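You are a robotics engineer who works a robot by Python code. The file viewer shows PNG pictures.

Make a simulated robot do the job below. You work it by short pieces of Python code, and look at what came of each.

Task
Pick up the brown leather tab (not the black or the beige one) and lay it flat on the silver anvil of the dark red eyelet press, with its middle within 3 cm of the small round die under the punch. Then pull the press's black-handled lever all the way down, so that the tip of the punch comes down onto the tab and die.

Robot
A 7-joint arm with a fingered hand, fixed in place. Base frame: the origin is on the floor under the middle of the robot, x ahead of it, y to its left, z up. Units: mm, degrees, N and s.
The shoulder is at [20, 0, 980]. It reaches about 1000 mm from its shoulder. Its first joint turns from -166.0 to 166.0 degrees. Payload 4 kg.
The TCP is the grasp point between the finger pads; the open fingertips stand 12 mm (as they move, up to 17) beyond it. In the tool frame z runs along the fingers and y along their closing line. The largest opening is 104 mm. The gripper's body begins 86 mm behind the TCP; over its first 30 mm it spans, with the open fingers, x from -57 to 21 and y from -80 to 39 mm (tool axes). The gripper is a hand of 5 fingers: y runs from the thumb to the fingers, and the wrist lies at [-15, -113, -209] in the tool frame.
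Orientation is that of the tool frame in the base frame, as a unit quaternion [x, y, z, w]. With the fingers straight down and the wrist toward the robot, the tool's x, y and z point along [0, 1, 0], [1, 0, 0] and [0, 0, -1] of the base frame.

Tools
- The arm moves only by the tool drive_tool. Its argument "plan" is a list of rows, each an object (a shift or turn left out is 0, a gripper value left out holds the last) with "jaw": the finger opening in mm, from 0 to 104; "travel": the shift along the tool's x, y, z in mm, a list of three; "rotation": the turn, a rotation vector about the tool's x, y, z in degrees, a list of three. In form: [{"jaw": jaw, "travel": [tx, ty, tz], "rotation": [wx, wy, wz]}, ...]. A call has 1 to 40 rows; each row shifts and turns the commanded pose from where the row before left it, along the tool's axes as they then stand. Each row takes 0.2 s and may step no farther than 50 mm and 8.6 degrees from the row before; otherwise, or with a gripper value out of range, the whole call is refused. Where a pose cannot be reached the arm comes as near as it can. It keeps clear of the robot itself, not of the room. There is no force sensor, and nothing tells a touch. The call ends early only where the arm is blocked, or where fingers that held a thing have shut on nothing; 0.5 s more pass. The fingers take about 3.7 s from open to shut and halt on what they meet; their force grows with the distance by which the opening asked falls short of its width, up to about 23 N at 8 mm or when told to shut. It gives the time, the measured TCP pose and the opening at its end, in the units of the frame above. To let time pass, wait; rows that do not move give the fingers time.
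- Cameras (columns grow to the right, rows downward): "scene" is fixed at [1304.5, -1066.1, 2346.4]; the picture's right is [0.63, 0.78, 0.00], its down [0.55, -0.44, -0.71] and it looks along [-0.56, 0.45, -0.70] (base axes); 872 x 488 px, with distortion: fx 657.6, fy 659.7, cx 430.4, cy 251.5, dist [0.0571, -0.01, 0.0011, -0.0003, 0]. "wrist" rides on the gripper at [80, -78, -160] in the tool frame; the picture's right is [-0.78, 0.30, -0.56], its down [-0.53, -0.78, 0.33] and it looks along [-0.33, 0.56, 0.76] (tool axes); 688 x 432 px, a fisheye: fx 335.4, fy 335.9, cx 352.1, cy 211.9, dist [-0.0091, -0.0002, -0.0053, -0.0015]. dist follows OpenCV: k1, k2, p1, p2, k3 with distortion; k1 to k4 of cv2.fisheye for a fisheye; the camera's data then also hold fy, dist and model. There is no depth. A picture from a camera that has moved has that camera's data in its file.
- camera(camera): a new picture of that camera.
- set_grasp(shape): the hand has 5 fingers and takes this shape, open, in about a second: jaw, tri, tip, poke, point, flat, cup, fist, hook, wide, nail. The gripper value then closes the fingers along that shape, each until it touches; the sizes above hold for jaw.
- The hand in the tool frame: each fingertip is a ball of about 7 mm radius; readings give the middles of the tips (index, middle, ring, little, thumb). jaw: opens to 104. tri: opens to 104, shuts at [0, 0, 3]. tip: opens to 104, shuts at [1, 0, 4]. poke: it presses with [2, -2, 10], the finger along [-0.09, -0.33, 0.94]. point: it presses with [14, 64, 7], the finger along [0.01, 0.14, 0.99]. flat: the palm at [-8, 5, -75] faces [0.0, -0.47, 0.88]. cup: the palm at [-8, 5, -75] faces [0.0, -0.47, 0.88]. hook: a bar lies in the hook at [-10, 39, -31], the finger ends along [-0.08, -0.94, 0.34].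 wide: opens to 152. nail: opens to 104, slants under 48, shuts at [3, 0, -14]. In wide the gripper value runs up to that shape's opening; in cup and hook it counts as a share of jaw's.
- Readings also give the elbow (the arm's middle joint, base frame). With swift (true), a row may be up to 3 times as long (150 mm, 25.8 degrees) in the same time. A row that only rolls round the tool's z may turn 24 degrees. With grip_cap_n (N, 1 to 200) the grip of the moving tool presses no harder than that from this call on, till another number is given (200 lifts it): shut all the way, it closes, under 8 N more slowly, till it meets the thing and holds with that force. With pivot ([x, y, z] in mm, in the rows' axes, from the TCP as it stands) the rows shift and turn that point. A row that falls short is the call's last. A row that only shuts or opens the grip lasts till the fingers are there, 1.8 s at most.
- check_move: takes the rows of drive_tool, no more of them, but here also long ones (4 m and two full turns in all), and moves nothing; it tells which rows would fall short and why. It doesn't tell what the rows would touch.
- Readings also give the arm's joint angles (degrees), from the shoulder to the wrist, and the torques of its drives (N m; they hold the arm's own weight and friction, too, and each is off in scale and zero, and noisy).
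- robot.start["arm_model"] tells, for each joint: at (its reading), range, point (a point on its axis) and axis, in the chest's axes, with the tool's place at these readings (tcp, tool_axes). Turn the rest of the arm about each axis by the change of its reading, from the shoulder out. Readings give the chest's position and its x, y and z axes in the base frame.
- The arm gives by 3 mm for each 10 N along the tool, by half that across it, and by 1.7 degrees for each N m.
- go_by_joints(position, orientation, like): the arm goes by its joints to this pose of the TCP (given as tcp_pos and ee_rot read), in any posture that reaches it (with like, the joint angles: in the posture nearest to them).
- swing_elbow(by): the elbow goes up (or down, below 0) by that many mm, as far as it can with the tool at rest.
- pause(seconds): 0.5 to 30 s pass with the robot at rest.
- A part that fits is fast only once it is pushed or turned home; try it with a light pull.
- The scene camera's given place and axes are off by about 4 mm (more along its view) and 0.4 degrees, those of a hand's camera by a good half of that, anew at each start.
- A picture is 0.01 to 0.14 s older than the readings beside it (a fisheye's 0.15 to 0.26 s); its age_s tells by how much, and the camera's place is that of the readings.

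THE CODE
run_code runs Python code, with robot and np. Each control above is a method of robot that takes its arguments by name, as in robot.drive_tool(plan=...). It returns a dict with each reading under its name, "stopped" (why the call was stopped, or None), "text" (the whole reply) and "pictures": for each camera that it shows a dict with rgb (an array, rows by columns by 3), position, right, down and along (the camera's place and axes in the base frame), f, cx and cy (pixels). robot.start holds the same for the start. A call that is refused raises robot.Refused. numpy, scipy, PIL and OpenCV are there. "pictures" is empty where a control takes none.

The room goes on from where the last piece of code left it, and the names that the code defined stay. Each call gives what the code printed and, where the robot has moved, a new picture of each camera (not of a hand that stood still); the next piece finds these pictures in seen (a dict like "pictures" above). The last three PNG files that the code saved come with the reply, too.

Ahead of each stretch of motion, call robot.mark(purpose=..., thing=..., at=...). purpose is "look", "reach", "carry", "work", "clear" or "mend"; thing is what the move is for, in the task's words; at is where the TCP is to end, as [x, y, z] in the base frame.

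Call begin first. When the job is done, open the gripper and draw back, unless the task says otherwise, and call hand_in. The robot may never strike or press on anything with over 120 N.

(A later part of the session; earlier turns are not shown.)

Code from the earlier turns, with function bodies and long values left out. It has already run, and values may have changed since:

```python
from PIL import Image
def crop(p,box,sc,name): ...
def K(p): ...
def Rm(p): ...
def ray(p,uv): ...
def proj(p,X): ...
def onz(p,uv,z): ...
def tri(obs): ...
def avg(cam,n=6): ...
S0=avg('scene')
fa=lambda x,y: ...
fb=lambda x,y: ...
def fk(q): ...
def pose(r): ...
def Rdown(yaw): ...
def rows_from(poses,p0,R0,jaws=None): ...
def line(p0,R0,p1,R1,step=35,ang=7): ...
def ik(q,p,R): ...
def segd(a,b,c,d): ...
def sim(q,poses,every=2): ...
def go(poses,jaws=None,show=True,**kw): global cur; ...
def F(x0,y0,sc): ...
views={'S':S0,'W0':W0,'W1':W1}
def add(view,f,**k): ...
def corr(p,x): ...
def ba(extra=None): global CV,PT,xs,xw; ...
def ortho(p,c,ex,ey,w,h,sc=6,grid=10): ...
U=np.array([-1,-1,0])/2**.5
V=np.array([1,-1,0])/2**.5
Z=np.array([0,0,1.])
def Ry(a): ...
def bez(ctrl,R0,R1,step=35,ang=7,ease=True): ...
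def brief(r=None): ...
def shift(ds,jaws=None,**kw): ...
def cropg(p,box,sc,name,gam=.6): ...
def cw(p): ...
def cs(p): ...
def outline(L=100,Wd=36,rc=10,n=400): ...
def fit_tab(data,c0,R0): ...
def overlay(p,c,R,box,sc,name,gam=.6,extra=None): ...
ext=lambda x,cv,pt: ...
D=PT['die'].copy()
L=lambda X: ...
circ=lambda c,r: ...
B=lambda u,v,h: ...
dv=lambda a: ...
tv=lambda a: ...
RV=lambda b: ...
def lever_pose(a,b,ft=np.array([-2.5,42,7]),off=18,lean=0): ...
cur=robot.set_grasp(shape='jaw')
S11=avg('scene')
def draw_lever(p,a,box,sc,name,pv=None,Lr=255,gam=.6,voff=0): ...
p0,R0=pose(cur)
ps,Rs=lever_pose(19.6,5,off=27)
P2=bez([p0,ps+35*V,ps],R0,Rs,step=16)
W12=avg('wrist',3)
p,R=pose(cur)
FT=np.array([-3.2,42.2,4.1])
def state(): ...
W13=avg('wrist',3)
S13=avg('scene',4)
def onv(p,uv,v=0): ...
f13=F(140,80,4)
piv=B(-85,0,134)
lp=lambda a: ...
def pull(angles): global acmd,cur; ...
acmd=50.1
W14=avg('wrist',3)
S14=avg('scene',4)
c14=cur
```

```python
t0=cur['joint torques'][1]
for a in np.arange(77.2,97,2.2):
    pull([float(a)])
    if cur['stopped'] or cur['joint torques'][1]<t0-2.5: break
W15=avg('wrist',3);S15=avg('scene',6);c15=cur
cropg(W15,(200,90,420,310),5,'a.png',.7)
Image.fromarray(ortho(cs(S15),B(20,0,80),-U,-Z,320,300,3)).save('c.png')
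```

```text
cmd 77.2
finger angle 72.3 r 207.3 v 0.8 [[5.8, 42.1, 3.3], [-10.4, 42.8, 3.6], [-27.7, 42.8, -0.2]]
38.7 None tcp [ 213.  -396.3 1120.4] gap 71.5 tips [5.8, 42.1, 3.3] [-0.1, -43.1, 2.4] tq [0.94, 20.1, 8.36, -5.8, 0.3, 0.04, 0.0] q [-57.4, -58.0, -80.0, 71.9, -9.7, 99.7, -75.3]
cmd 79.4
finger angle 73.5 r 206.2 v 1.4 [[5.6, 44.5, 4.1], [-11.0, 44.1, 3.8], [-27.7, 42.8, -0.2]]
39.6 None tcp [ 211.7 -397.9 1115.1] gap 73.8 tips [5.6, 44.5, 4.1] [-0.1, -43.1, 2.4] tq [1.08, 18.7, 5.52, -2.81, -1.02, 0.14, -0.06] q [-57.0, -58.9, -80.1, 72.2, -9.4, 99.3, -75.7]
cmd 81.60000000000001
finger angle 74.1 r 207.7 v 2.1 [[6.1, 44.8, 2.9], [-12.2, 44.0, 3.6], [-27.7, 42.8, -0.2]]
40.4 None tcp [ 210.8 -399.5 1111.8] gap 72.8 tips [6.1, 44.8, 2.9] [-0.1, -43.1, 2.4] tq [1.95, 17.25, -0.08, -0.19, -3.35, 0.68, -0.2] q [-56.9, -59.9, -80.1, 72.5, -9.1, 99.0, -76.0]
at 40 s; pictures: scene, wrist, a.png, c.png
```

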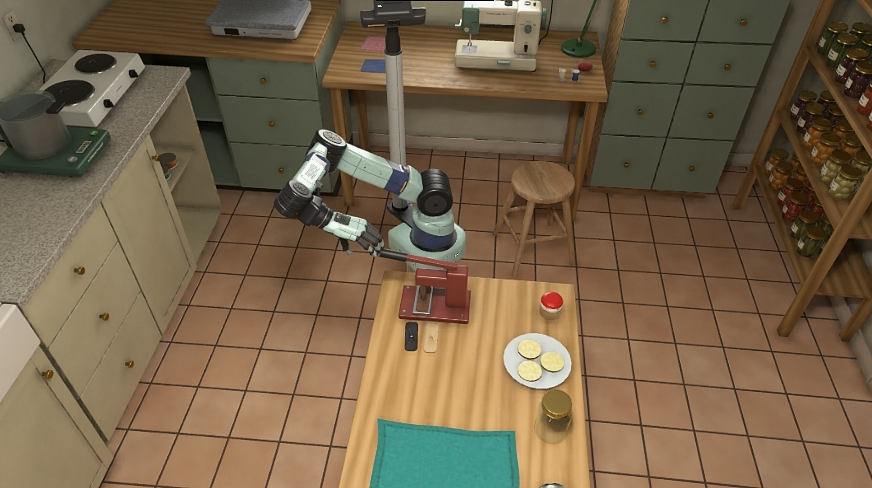

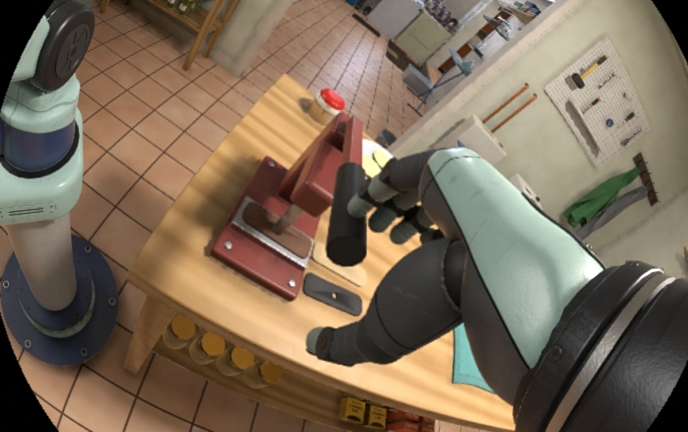

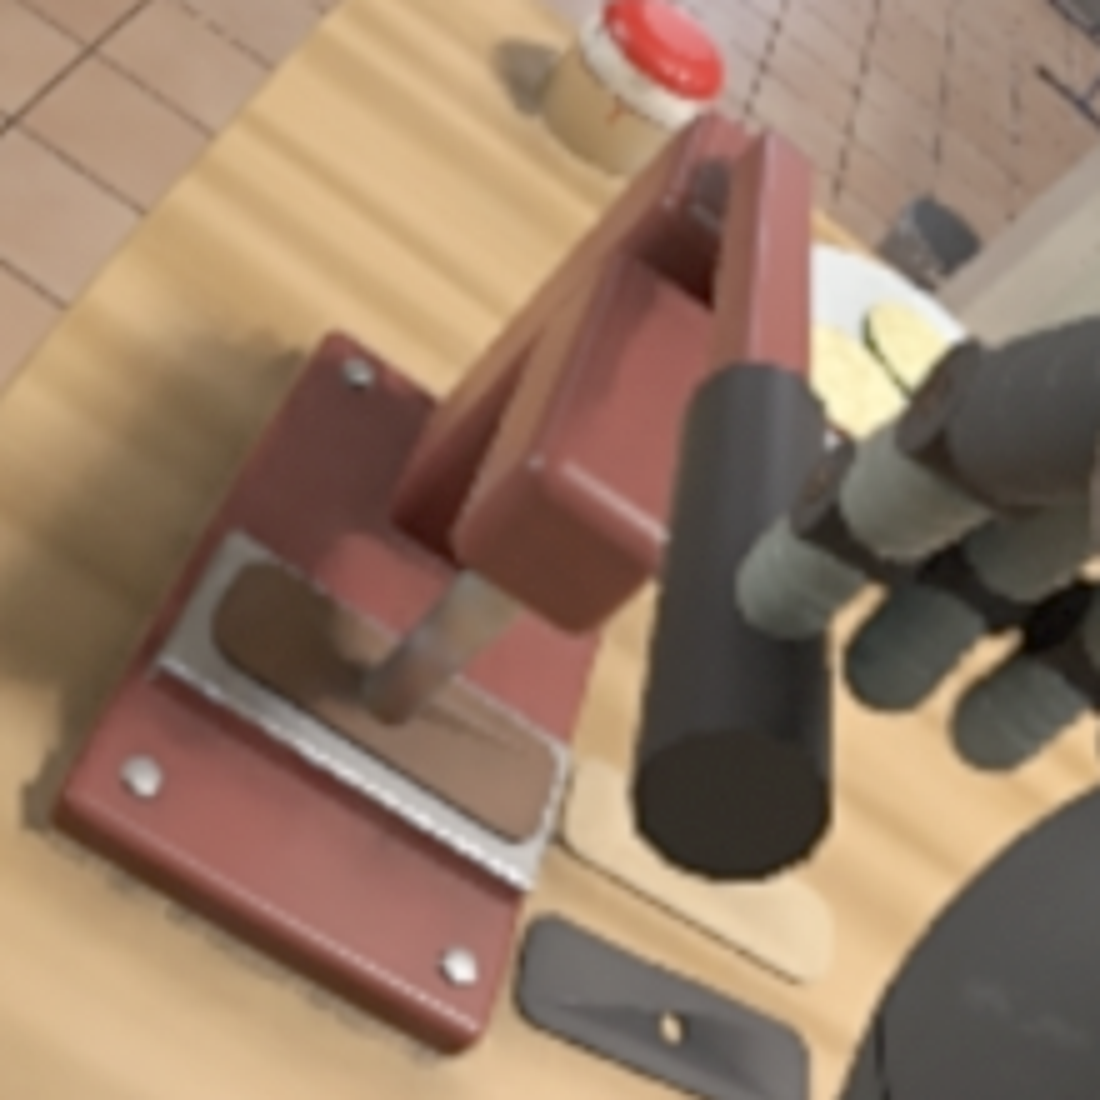

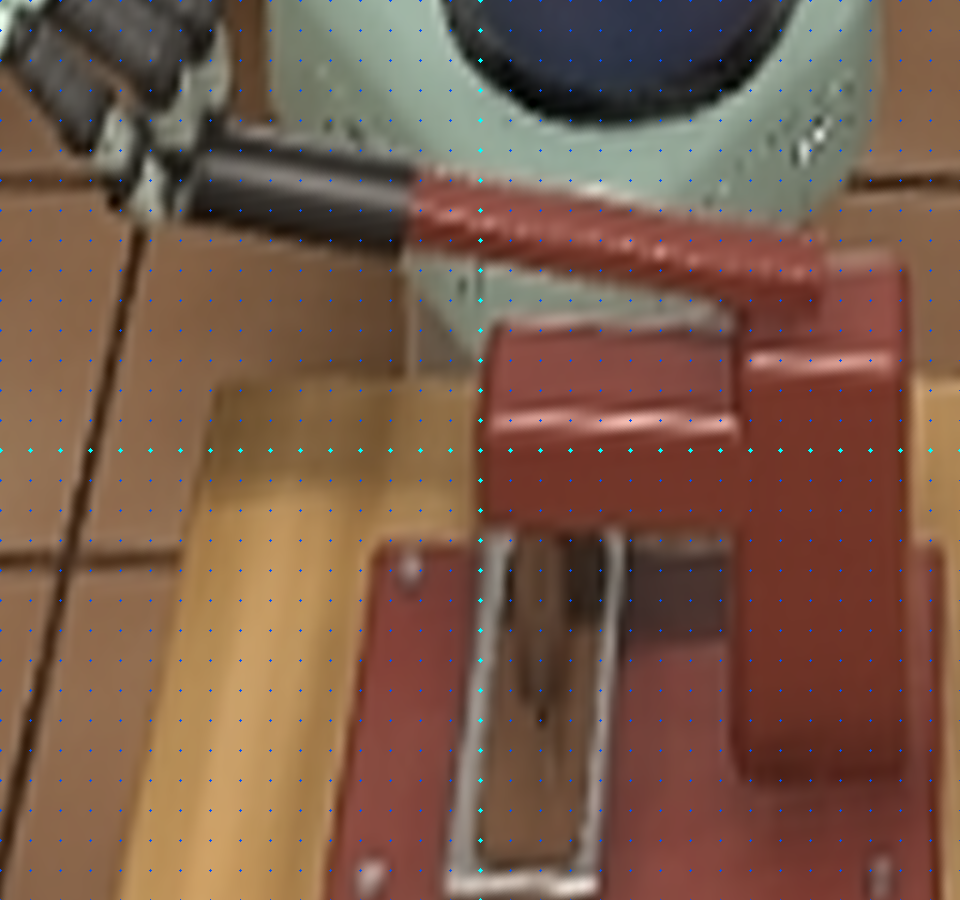

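```python
def jac(q):
    q=np.array(q,float);t,R,_=fk(q);t=t+R@FT;J=[]
    for i in range(7):
        d=q.copy();d[i]+=.01;t2,R2,_=fk(d);J.append((t2+R2@FT-t)/np.radians(.01)/1000)
    return np.array(J)
print('force',np.linalg.lstsq(jac(c15['joint angles']),np.array(c15['joint torques'])-c14['joint torques'],rcond=None)[0])
views['W15']=W15;f15=F(200,90,5)
add('W15',f15,sFL=(141,777),sFR=(459,966),sBL=(358,373),black=(672,1027),aFL=(158,662),aFR=(525,888))
import io,contextlib
with contextlib.redirect_stdout(io.StringIO()): ba(ext)
def gm(im,g=.7): return (255*(im/255.)**g).astype(np.uint8)
c=L(CV['W15']['position']);e=np.cross(Z,c[0]*U+c[1]*V);e/=np.linalg.norm(e);print(c,L(PT['die']))
Image.fromarray(gm(np.hstack([ortho(cs(S11),D+25*Z,-U,-Z,40,80,10),ortho(cs(S15),D+25*Z,-U,-Z,40,80,10),ortho(CV['W15'],D+25*Z,e,-Z,40,80,10)]))).save('b.png')
```

```text
force [ -2.4   0.7 -23.6]
[277.5 -80.8 314.5] [-0.1 -0.8  0.4]
at 40 s; pictures: b.png
```

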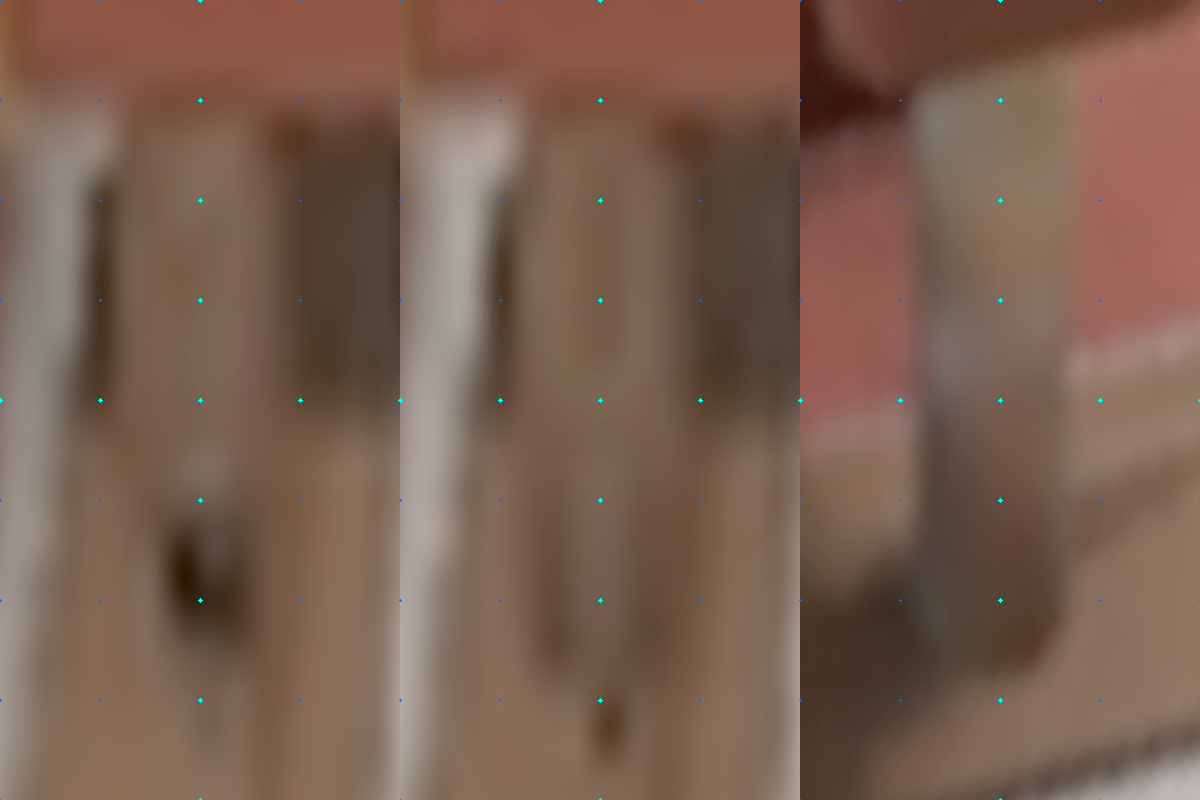

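```python
def lever_angle(S):
    out=[]
    im=ortho(cs(S),B(0,0,150),-U,-Z,200,120,3,grid=0).astype(float);return im
pull([83.3])
print('force',np.linalg.lstsq(jac(cur['joint angles']),np.array(cur['joint torques'])-c14['joint torques'],rcond=None)[0])
S16=avg('scene',6)
def handle_h(S):
    im=ortho(cs(S),B(70,0,160),-dv(80),tv(80),30,70,4,grid=0).astype(float).mean((1,2))
    g=np.gradient(im);return (np.argmin(g[:140])/4-35,(np.argmax(g[160:])+160)/4-35)
print(handle_h(S14),handle_h(S15),handle_h(S16))
Image.fromarray(np.vstack([ortho(cs(S),B(20,0,150),-U,-Z,320,110,3) for S in (S14,S15,S16)])).save('c.png')
```

```text
cmd 83.3
finger angle 74.0 r 207.5 v 2.4 [[5.9, 46.6, 3.0], [-12.2, 44.0, 3.6], [-27.7, 42.8, -0.2]]
41.3 None tcp [ 210.7 -399.9 1110.9] gap 73.0 tips [5.9, 46.6, 3.0] [-0.1, -43.1, 2.4] tq [1.44, 14.56, -4.33, 2.62, -5.14, 1.01, -0.38] q [-56.7, -60.5, -80.1, 72.6, -8.7, 98.7, -76.1]
force [ -1.2   1.2 -36. ]
(np.float64(-29.0), np.float64(5.0)) (np.float64(-20.0), np.float64(11.5)) (np.float64(-19.5), np.float64(11.75))
at 41 s; pictures: scene, wrist, c.png
```

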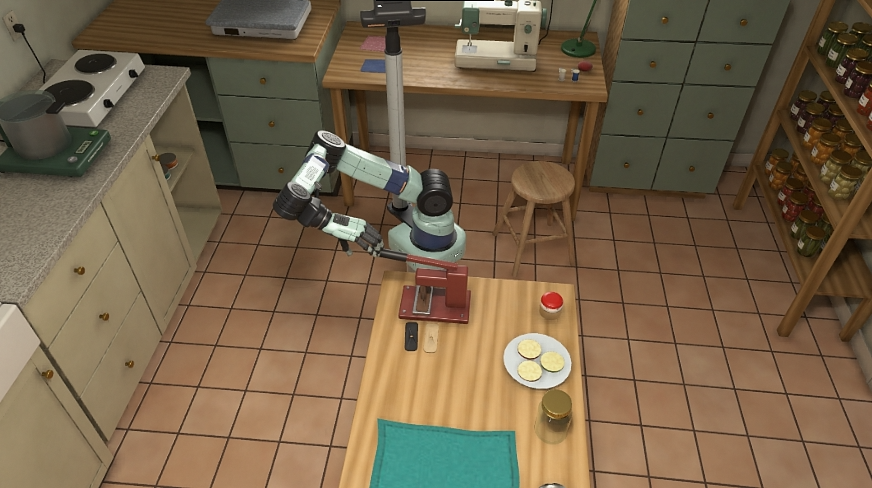

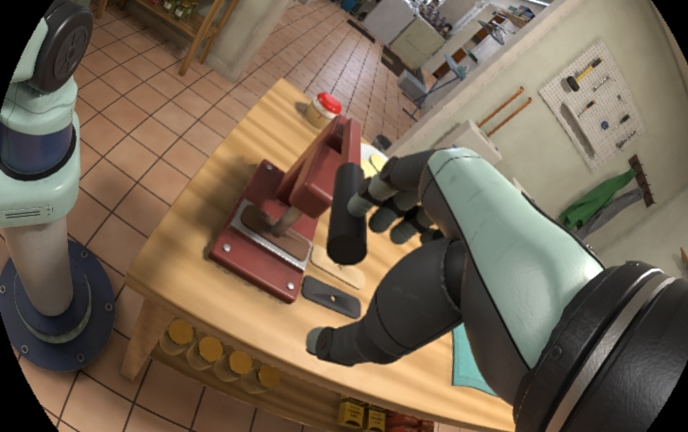

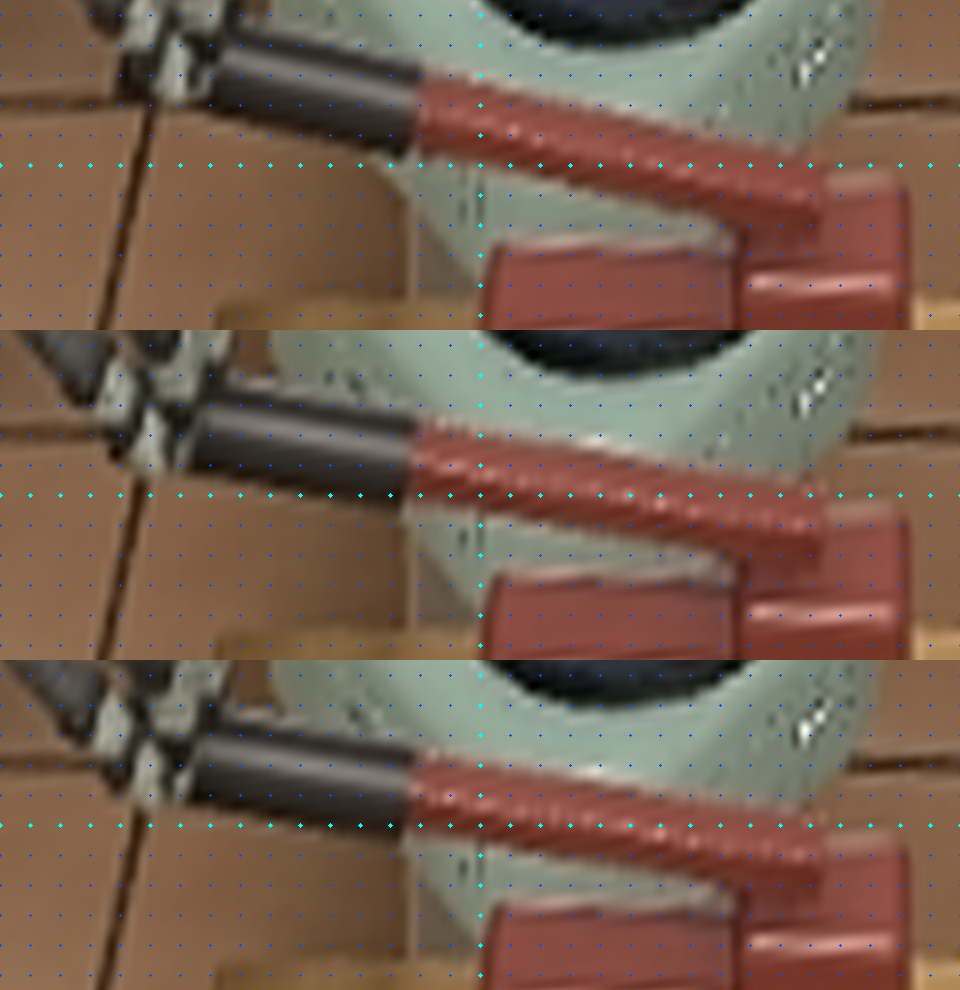

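```python
robot.mark(purpose='clear',thing='black-handled lever',at=[float(x) for x in lp(71)[0]])
pull([81,78,74.5,71])
S17=avg('scene',6);print(handle_h(S17))
Image.fromarray(np.vstack([ortho(cs(S),B(20,0,160),-U,-Z,320,130,3) for S in (S16,S17)])).save('c.png')
```

```text
cmd 71
finger angle 67.3 r 209.9 v 0.7 [[4.4, 34.7, 3.8], [-11.1, 41.5, 4.1], [-27.7, 42.8, -0.2]]
42.7 None tcp [ 217.7 -390.1 1140.4] gap 68.3 tips [4.4, 34.7, 3.8] [-0.1, -43.1, 2.4] tq [0.41, 21.41, 9.57, -5.66, 0.69, -0.16, 0.01] q [-58.5, -55.9, -79.0, 70.0, -9.1, 101.0, -73.3]
(np.float64(-24.75), np.float64(13.25))
at 43 s; pictures: scene, wrist, c.png
```

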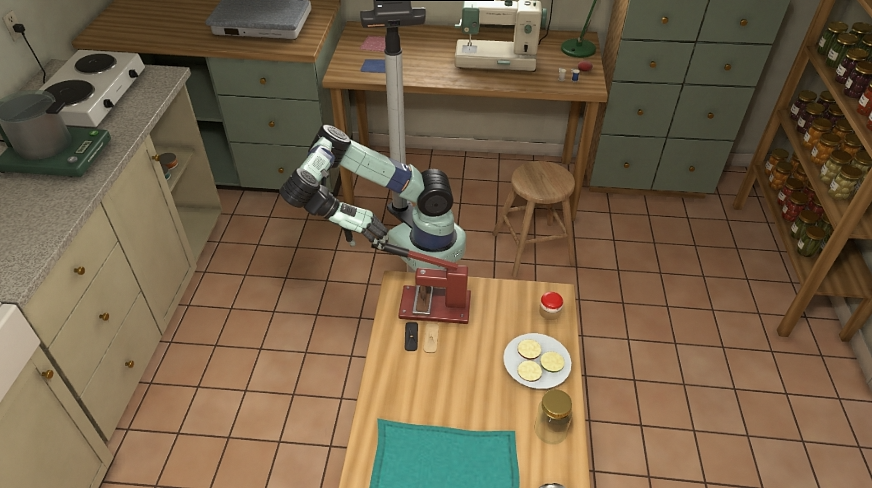

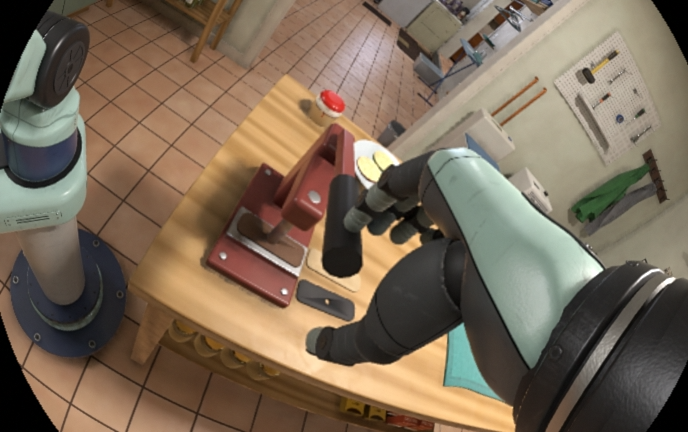

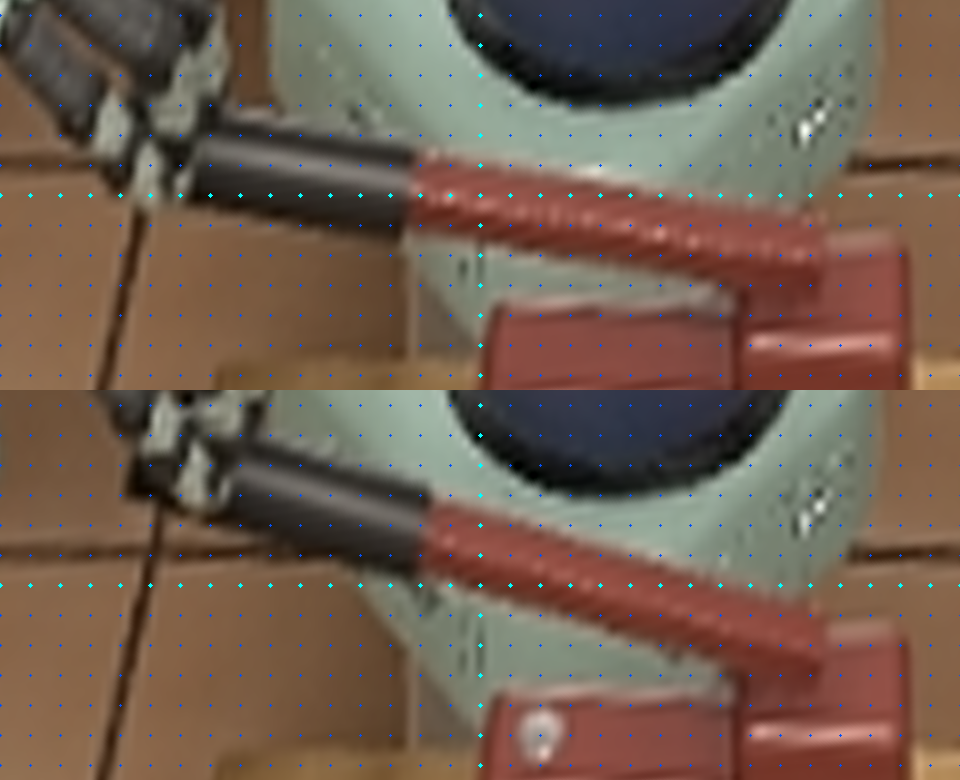

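```python
robot.mark(purpose='clear',thing='black-handled lever',at=[float(x) for x in lp(18)[0]])
start=lp(acmd);P=[]
angs=[68,63,57,51,45,39,33,28,24,21,18,16.5]
for i,a in enumerate(angs):
    rr=204.5-min(3,i);P.append(lp(a))
cur=robot.drive_tool(plan=rows_from(P,*start));acmd=16.5;state()
W18=avg('wrist',3)
draw_lever(cw(W18),19.6,(140,120,440,390),4,'a.png',Lr=236)
```

```text
finger angle 12.8 r 203.7 v 0.1 [[5.6, 40.8, 3.5], [-11.1, 41.5, 4.1], [-27.7, 42.8, -0.2]]
45.8 None tcp [ 320.5 -287.4 1263.3] gap 72.0 tips [5.6, 40.8, 3.5] [-0.1, -43.1, 2.4] tq [0.04, 16.87, 7.4, -8.05, 0.7, -0.35, 0.06] q [-73.2, -39.3, -78.2, 60.2, -5.3, 102.1, -58.8]
at 46 s; pictures: scene, wrist, a.png
```

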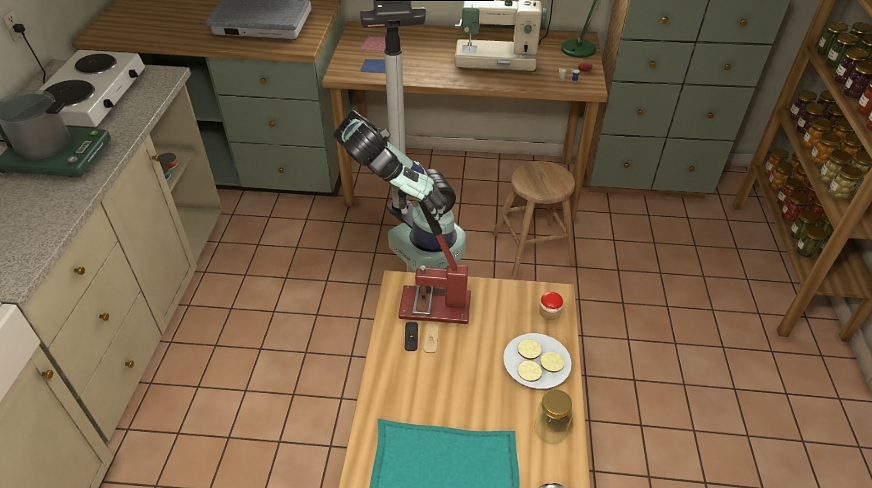

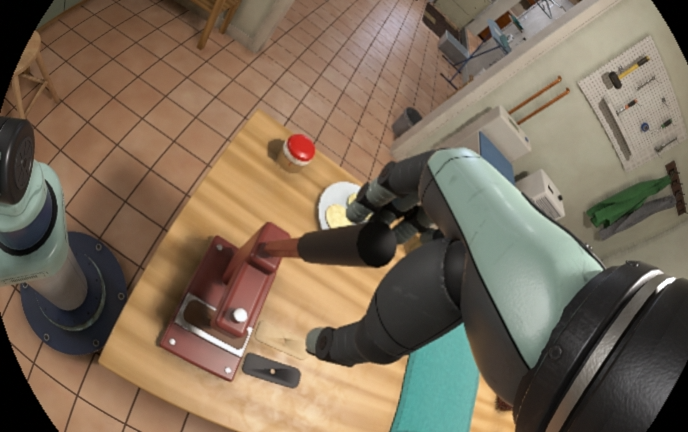

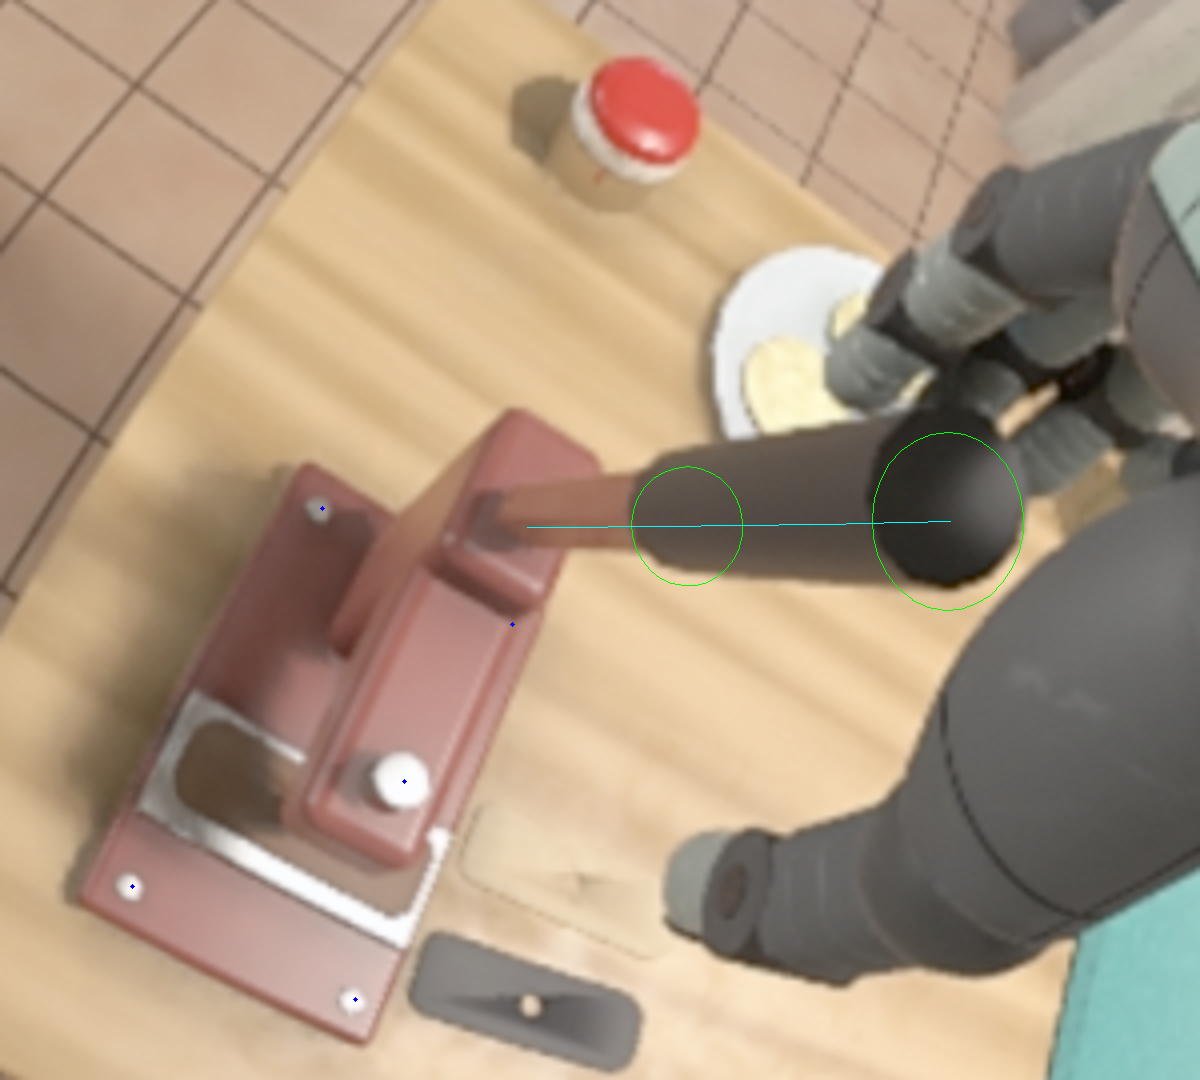

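```python
p0,R0=pose(cur);pe=p0+110*Z+120*U
P=bez([p0,p0+95*Z-5*U,pe],R0,RV(8)@Rdown(45),step=25)
jw=[80,90,100]+[104]*(len(P)-3)
chk=robot.check_move(plan=rows_from(P,p0,R0,jw));print(chk['text'])
if 'every row is in reach' in chk['text']:
    robot.mark(purpose='clear',thing='black-handled lever',at=[float(x) for x in pe])
    go(P,jw,show=False);brief()
S19=avg('scene',6);W19=avg('wrist',4)
Image.fromarray(gm(np.hstack([ortho(cs(S19),D+2*Z,-U,V,80,140,7),ortho(cw(W19),D+2*Z,-U,V,80,140,7)]))).save('a.png')
Image.fromarray(np.hstack([S['rgb'][230:488,335:600] for S in (S0,S19)])).resize((1590,774),Image.BICUBIC).save('b.png')
```

```text
would fall short: row 5, 6, 7, 8, 9 (row 5: joint 6 at its end (1 is at the shoulder); short by 22.0 mm and 1.0 degrees; no clear posture reaches the last pose from here; it does with the tool turned by [0.0, -30.0, -3.0] degrees about the base axes)
fingertips at the last pose, as now bent (base frame): [[261.0, -338.0, 1374.0], [274.0, -350.0, 1375.0], [286.0, -361.0, 1379.0], [297.0, -372.0, 1392.0], [207.0, -401.0, 1364.0]]
at 46 s; pictures: scene, wrist, a.png, b.png
```

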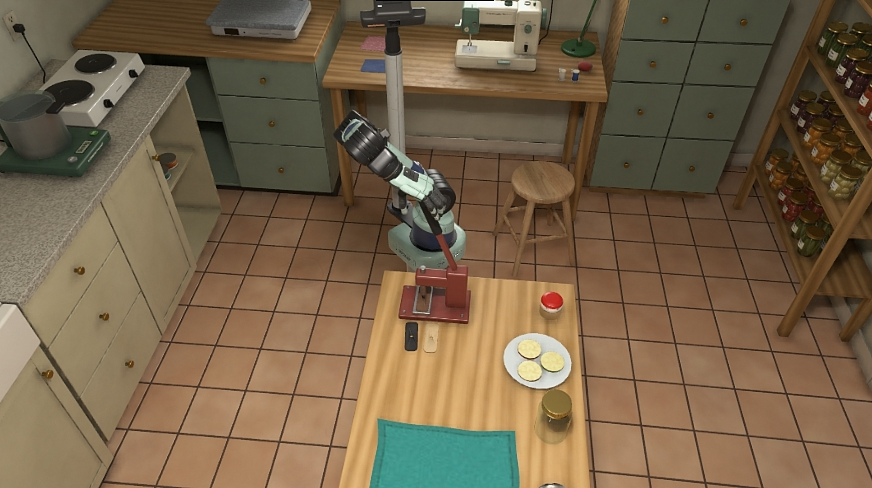

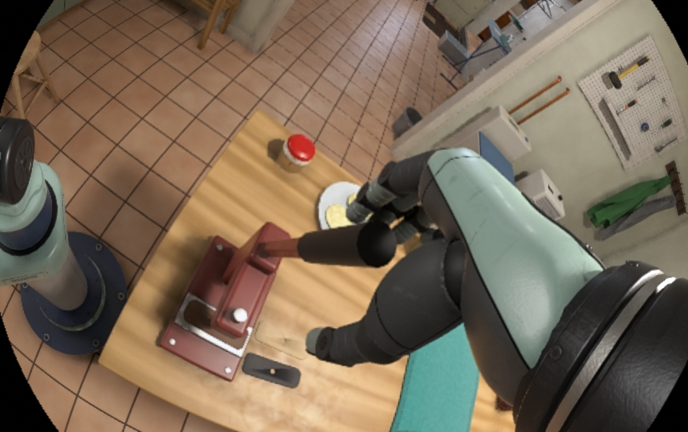

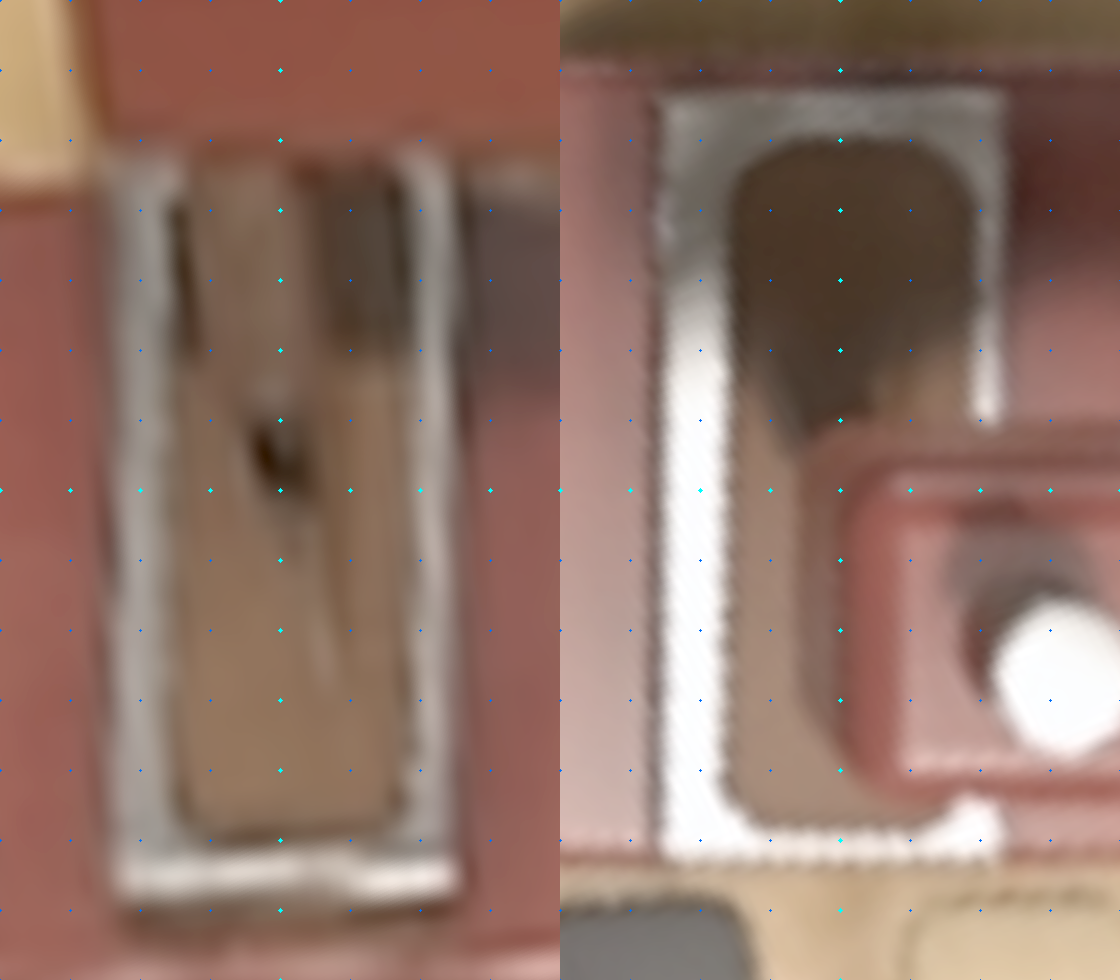

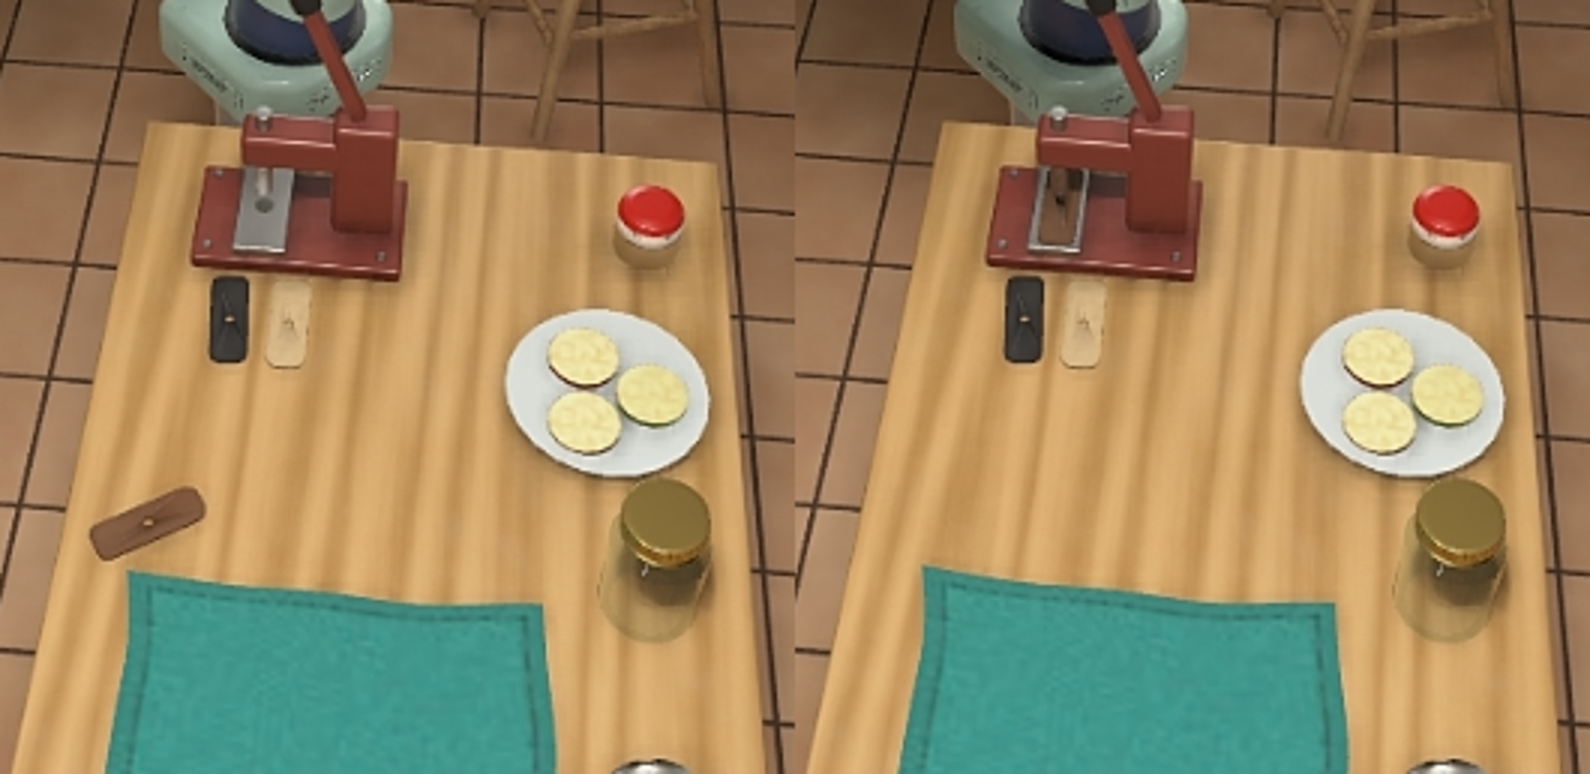

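```python
p0,R0=pose(cur);pe=p0+140*V+35*U+10*Z
P=bez([p0,p0+80*V-6*U+10*Z,pe],R0,Rdown(42),step=25)
jw=[80,90,100]+[104]*(len(P)-3)
chk=robot.check_move(plan=rows_from(P,p0,R0,jw));print(chk['text'])
if 'every row is in reach' in chk['text']:
    robot.mark(purpose='clear',thing='black-handled lever',at=[float(x) for x in pe])
    go(P,jw,show=False);brief()
S19=avg('scene',6);W19=avg('wrist',4)
Image.fromarray(gm(np.hstack([ortho(cs(S19),D+2*Z,-U,V,80,140,7),ortho(cw(W19),D+2*Z,-U,V,80,140,7)]))).save('a.png')
```

```text
would fall short: row 6, 7 (row 6: joint 6 at its end (1 is at the shoulder); short by 24.0 mm and 1.0 degrees; no clear posture reaches the last pose from here; it does with the tool turned by [-2.0, -30.0, 0.0] degrees about the base axes)
fingertips at the last pose, as now bent (base frame): [[422.0, -379.0, 1269.0], [434.0, -391.0, 1269.0], [446.0, -403.0, 1273.0], [458.0, -412.0, 1286.0], [364.0, -439.0, 1270.0]]
at 46 s; pictures: scene, wrist, a.png
```

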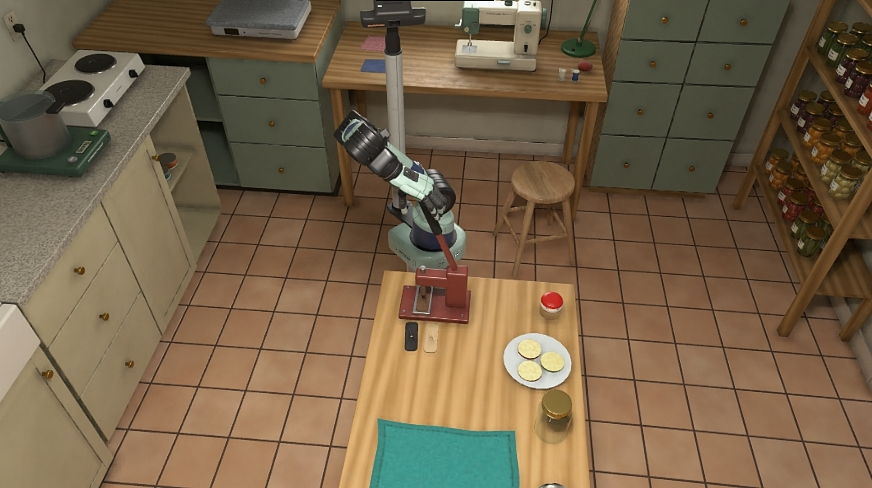

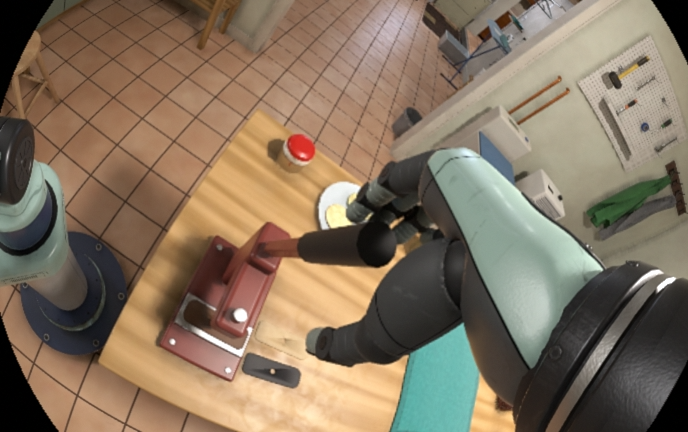

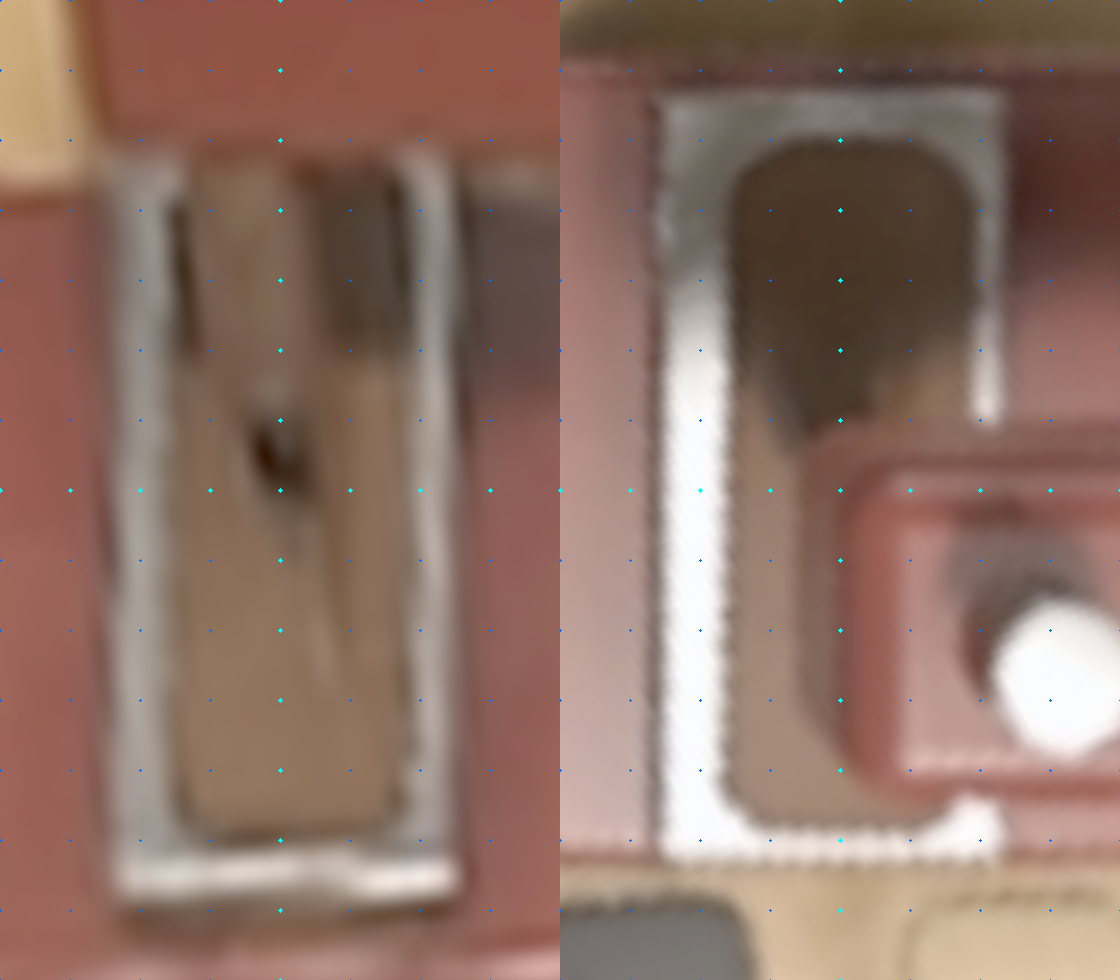

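```python
p0,R0=pose(cur);pe=p0+135*V+45*U+25*Z
P=bez([p0,p0+75*V-8*U+20*Z,pe],R0,Rdown(28)@Ry(-15),step=25)
jw=[80,90,100]+[104]*(len(P)-3)
sim(cur['joint angles'],P)
chk=robot.check_move(plan=rows_from(P,p0,R0,jw));print(chk['text'])
if 'every row is in reach' in chk['text']:
    robot.mark(purpose='clear',thing='black-handled lever',at=[float(x) for x in pe])
    go(P,jw,show=False);brief()
    S19=avg('scene',6);W19=avg('wrist',4)
    Image.fromarray(gm(np.hstack([ortho(cs(S19),D+2*Z,-U,V,80,140,7),ortho(cw(W19),D+2*Z,-U,V,80,140,7)]))).save('a.png')
```

```text
[ 329.6 -295.2 1266.4] [-75.  -38.9 -79.6  58.2  -6.6 101.6 -58.7] 0.0 elb [ -41.7 -230.2 1275.9] d up/fore/hand/cam [372, 212, 15, 177]
[ 360.2 -332.7 1277.4] [-82.1 -38.1 -85.4  50.8 -12.1  99.4 -59. ] 0.0 elb [ -12.3 -232.  1279.2] d up/fore/hand/cam [343, 210, 58, 166]
[ 378.6 -378.  1285. ] [-87.9 -38.4 -90.6  43.7 -17.9  97.4 -60.1] 0.0 elb [  11.2 -235.6 1278. ] d up/fore/hand/cam [319, 209, 106, 162]
[ 384.1 -414.7 1288.3] [-90.7 -38.9 -93.8  39.3 -21.8  95.4 -61.4] 0.0 elb [  22.6 -238.7 1275.6] d up/fore/hand/cam [307, 210, 140, 162]
every row is in reach
fingertips at the last pose, as now bent (base frame): [[419.0, -391.0, 1282.0], [428.0, -405.0, 1287.0], [436.0, -418.0, 1295.0], [443.0, -427.0, 1311.0], [347.0, -435.0, 1285.0]]
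47.7 None tcp [ 383.6 -415.7 1286.4] gap 101.6 tips [6.1, 58.2, 2.4] [0.8, -59.3, 2.1] tq [0.74, 20.75, 5.65, -6.89, 0.47, -0.64, -0.02] q [-90.6, -39.4, -92.9, 39.4, -22.5, 95.5, -60.9]
at 48 s; pictures: scene, wrist, a.png
```

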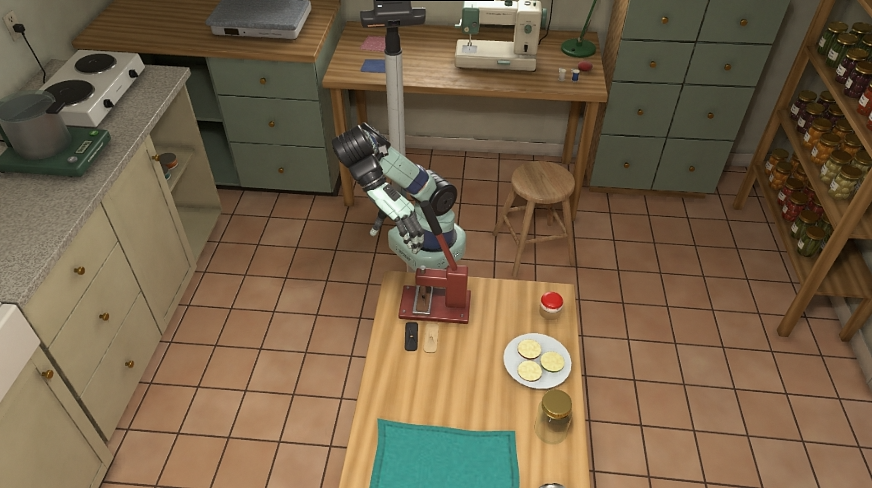

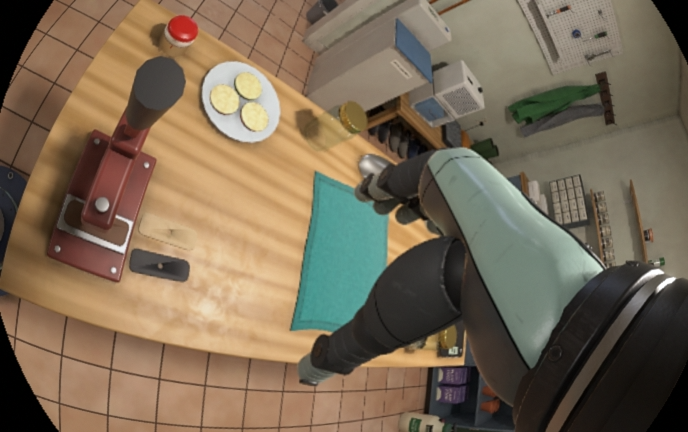

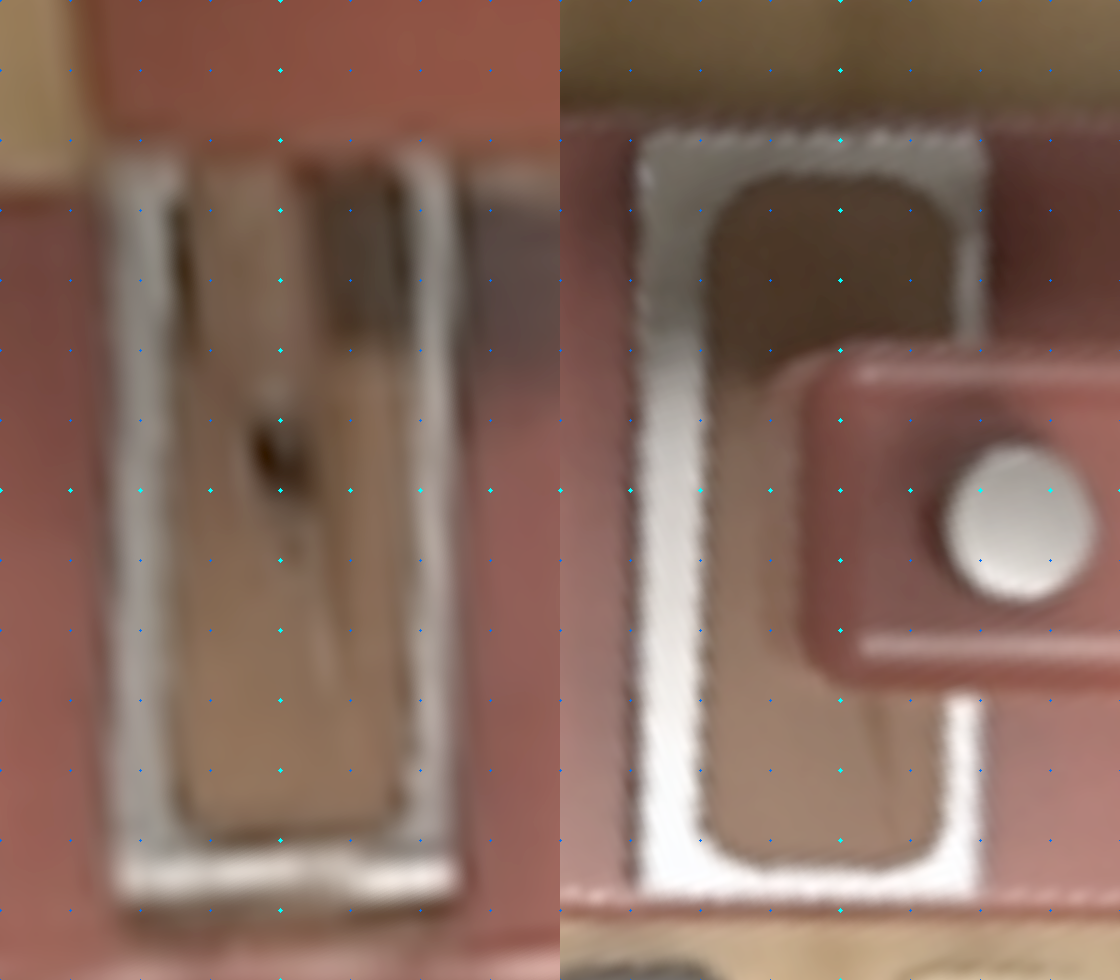

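Request:
hand_in()

```text
Handed in.
```

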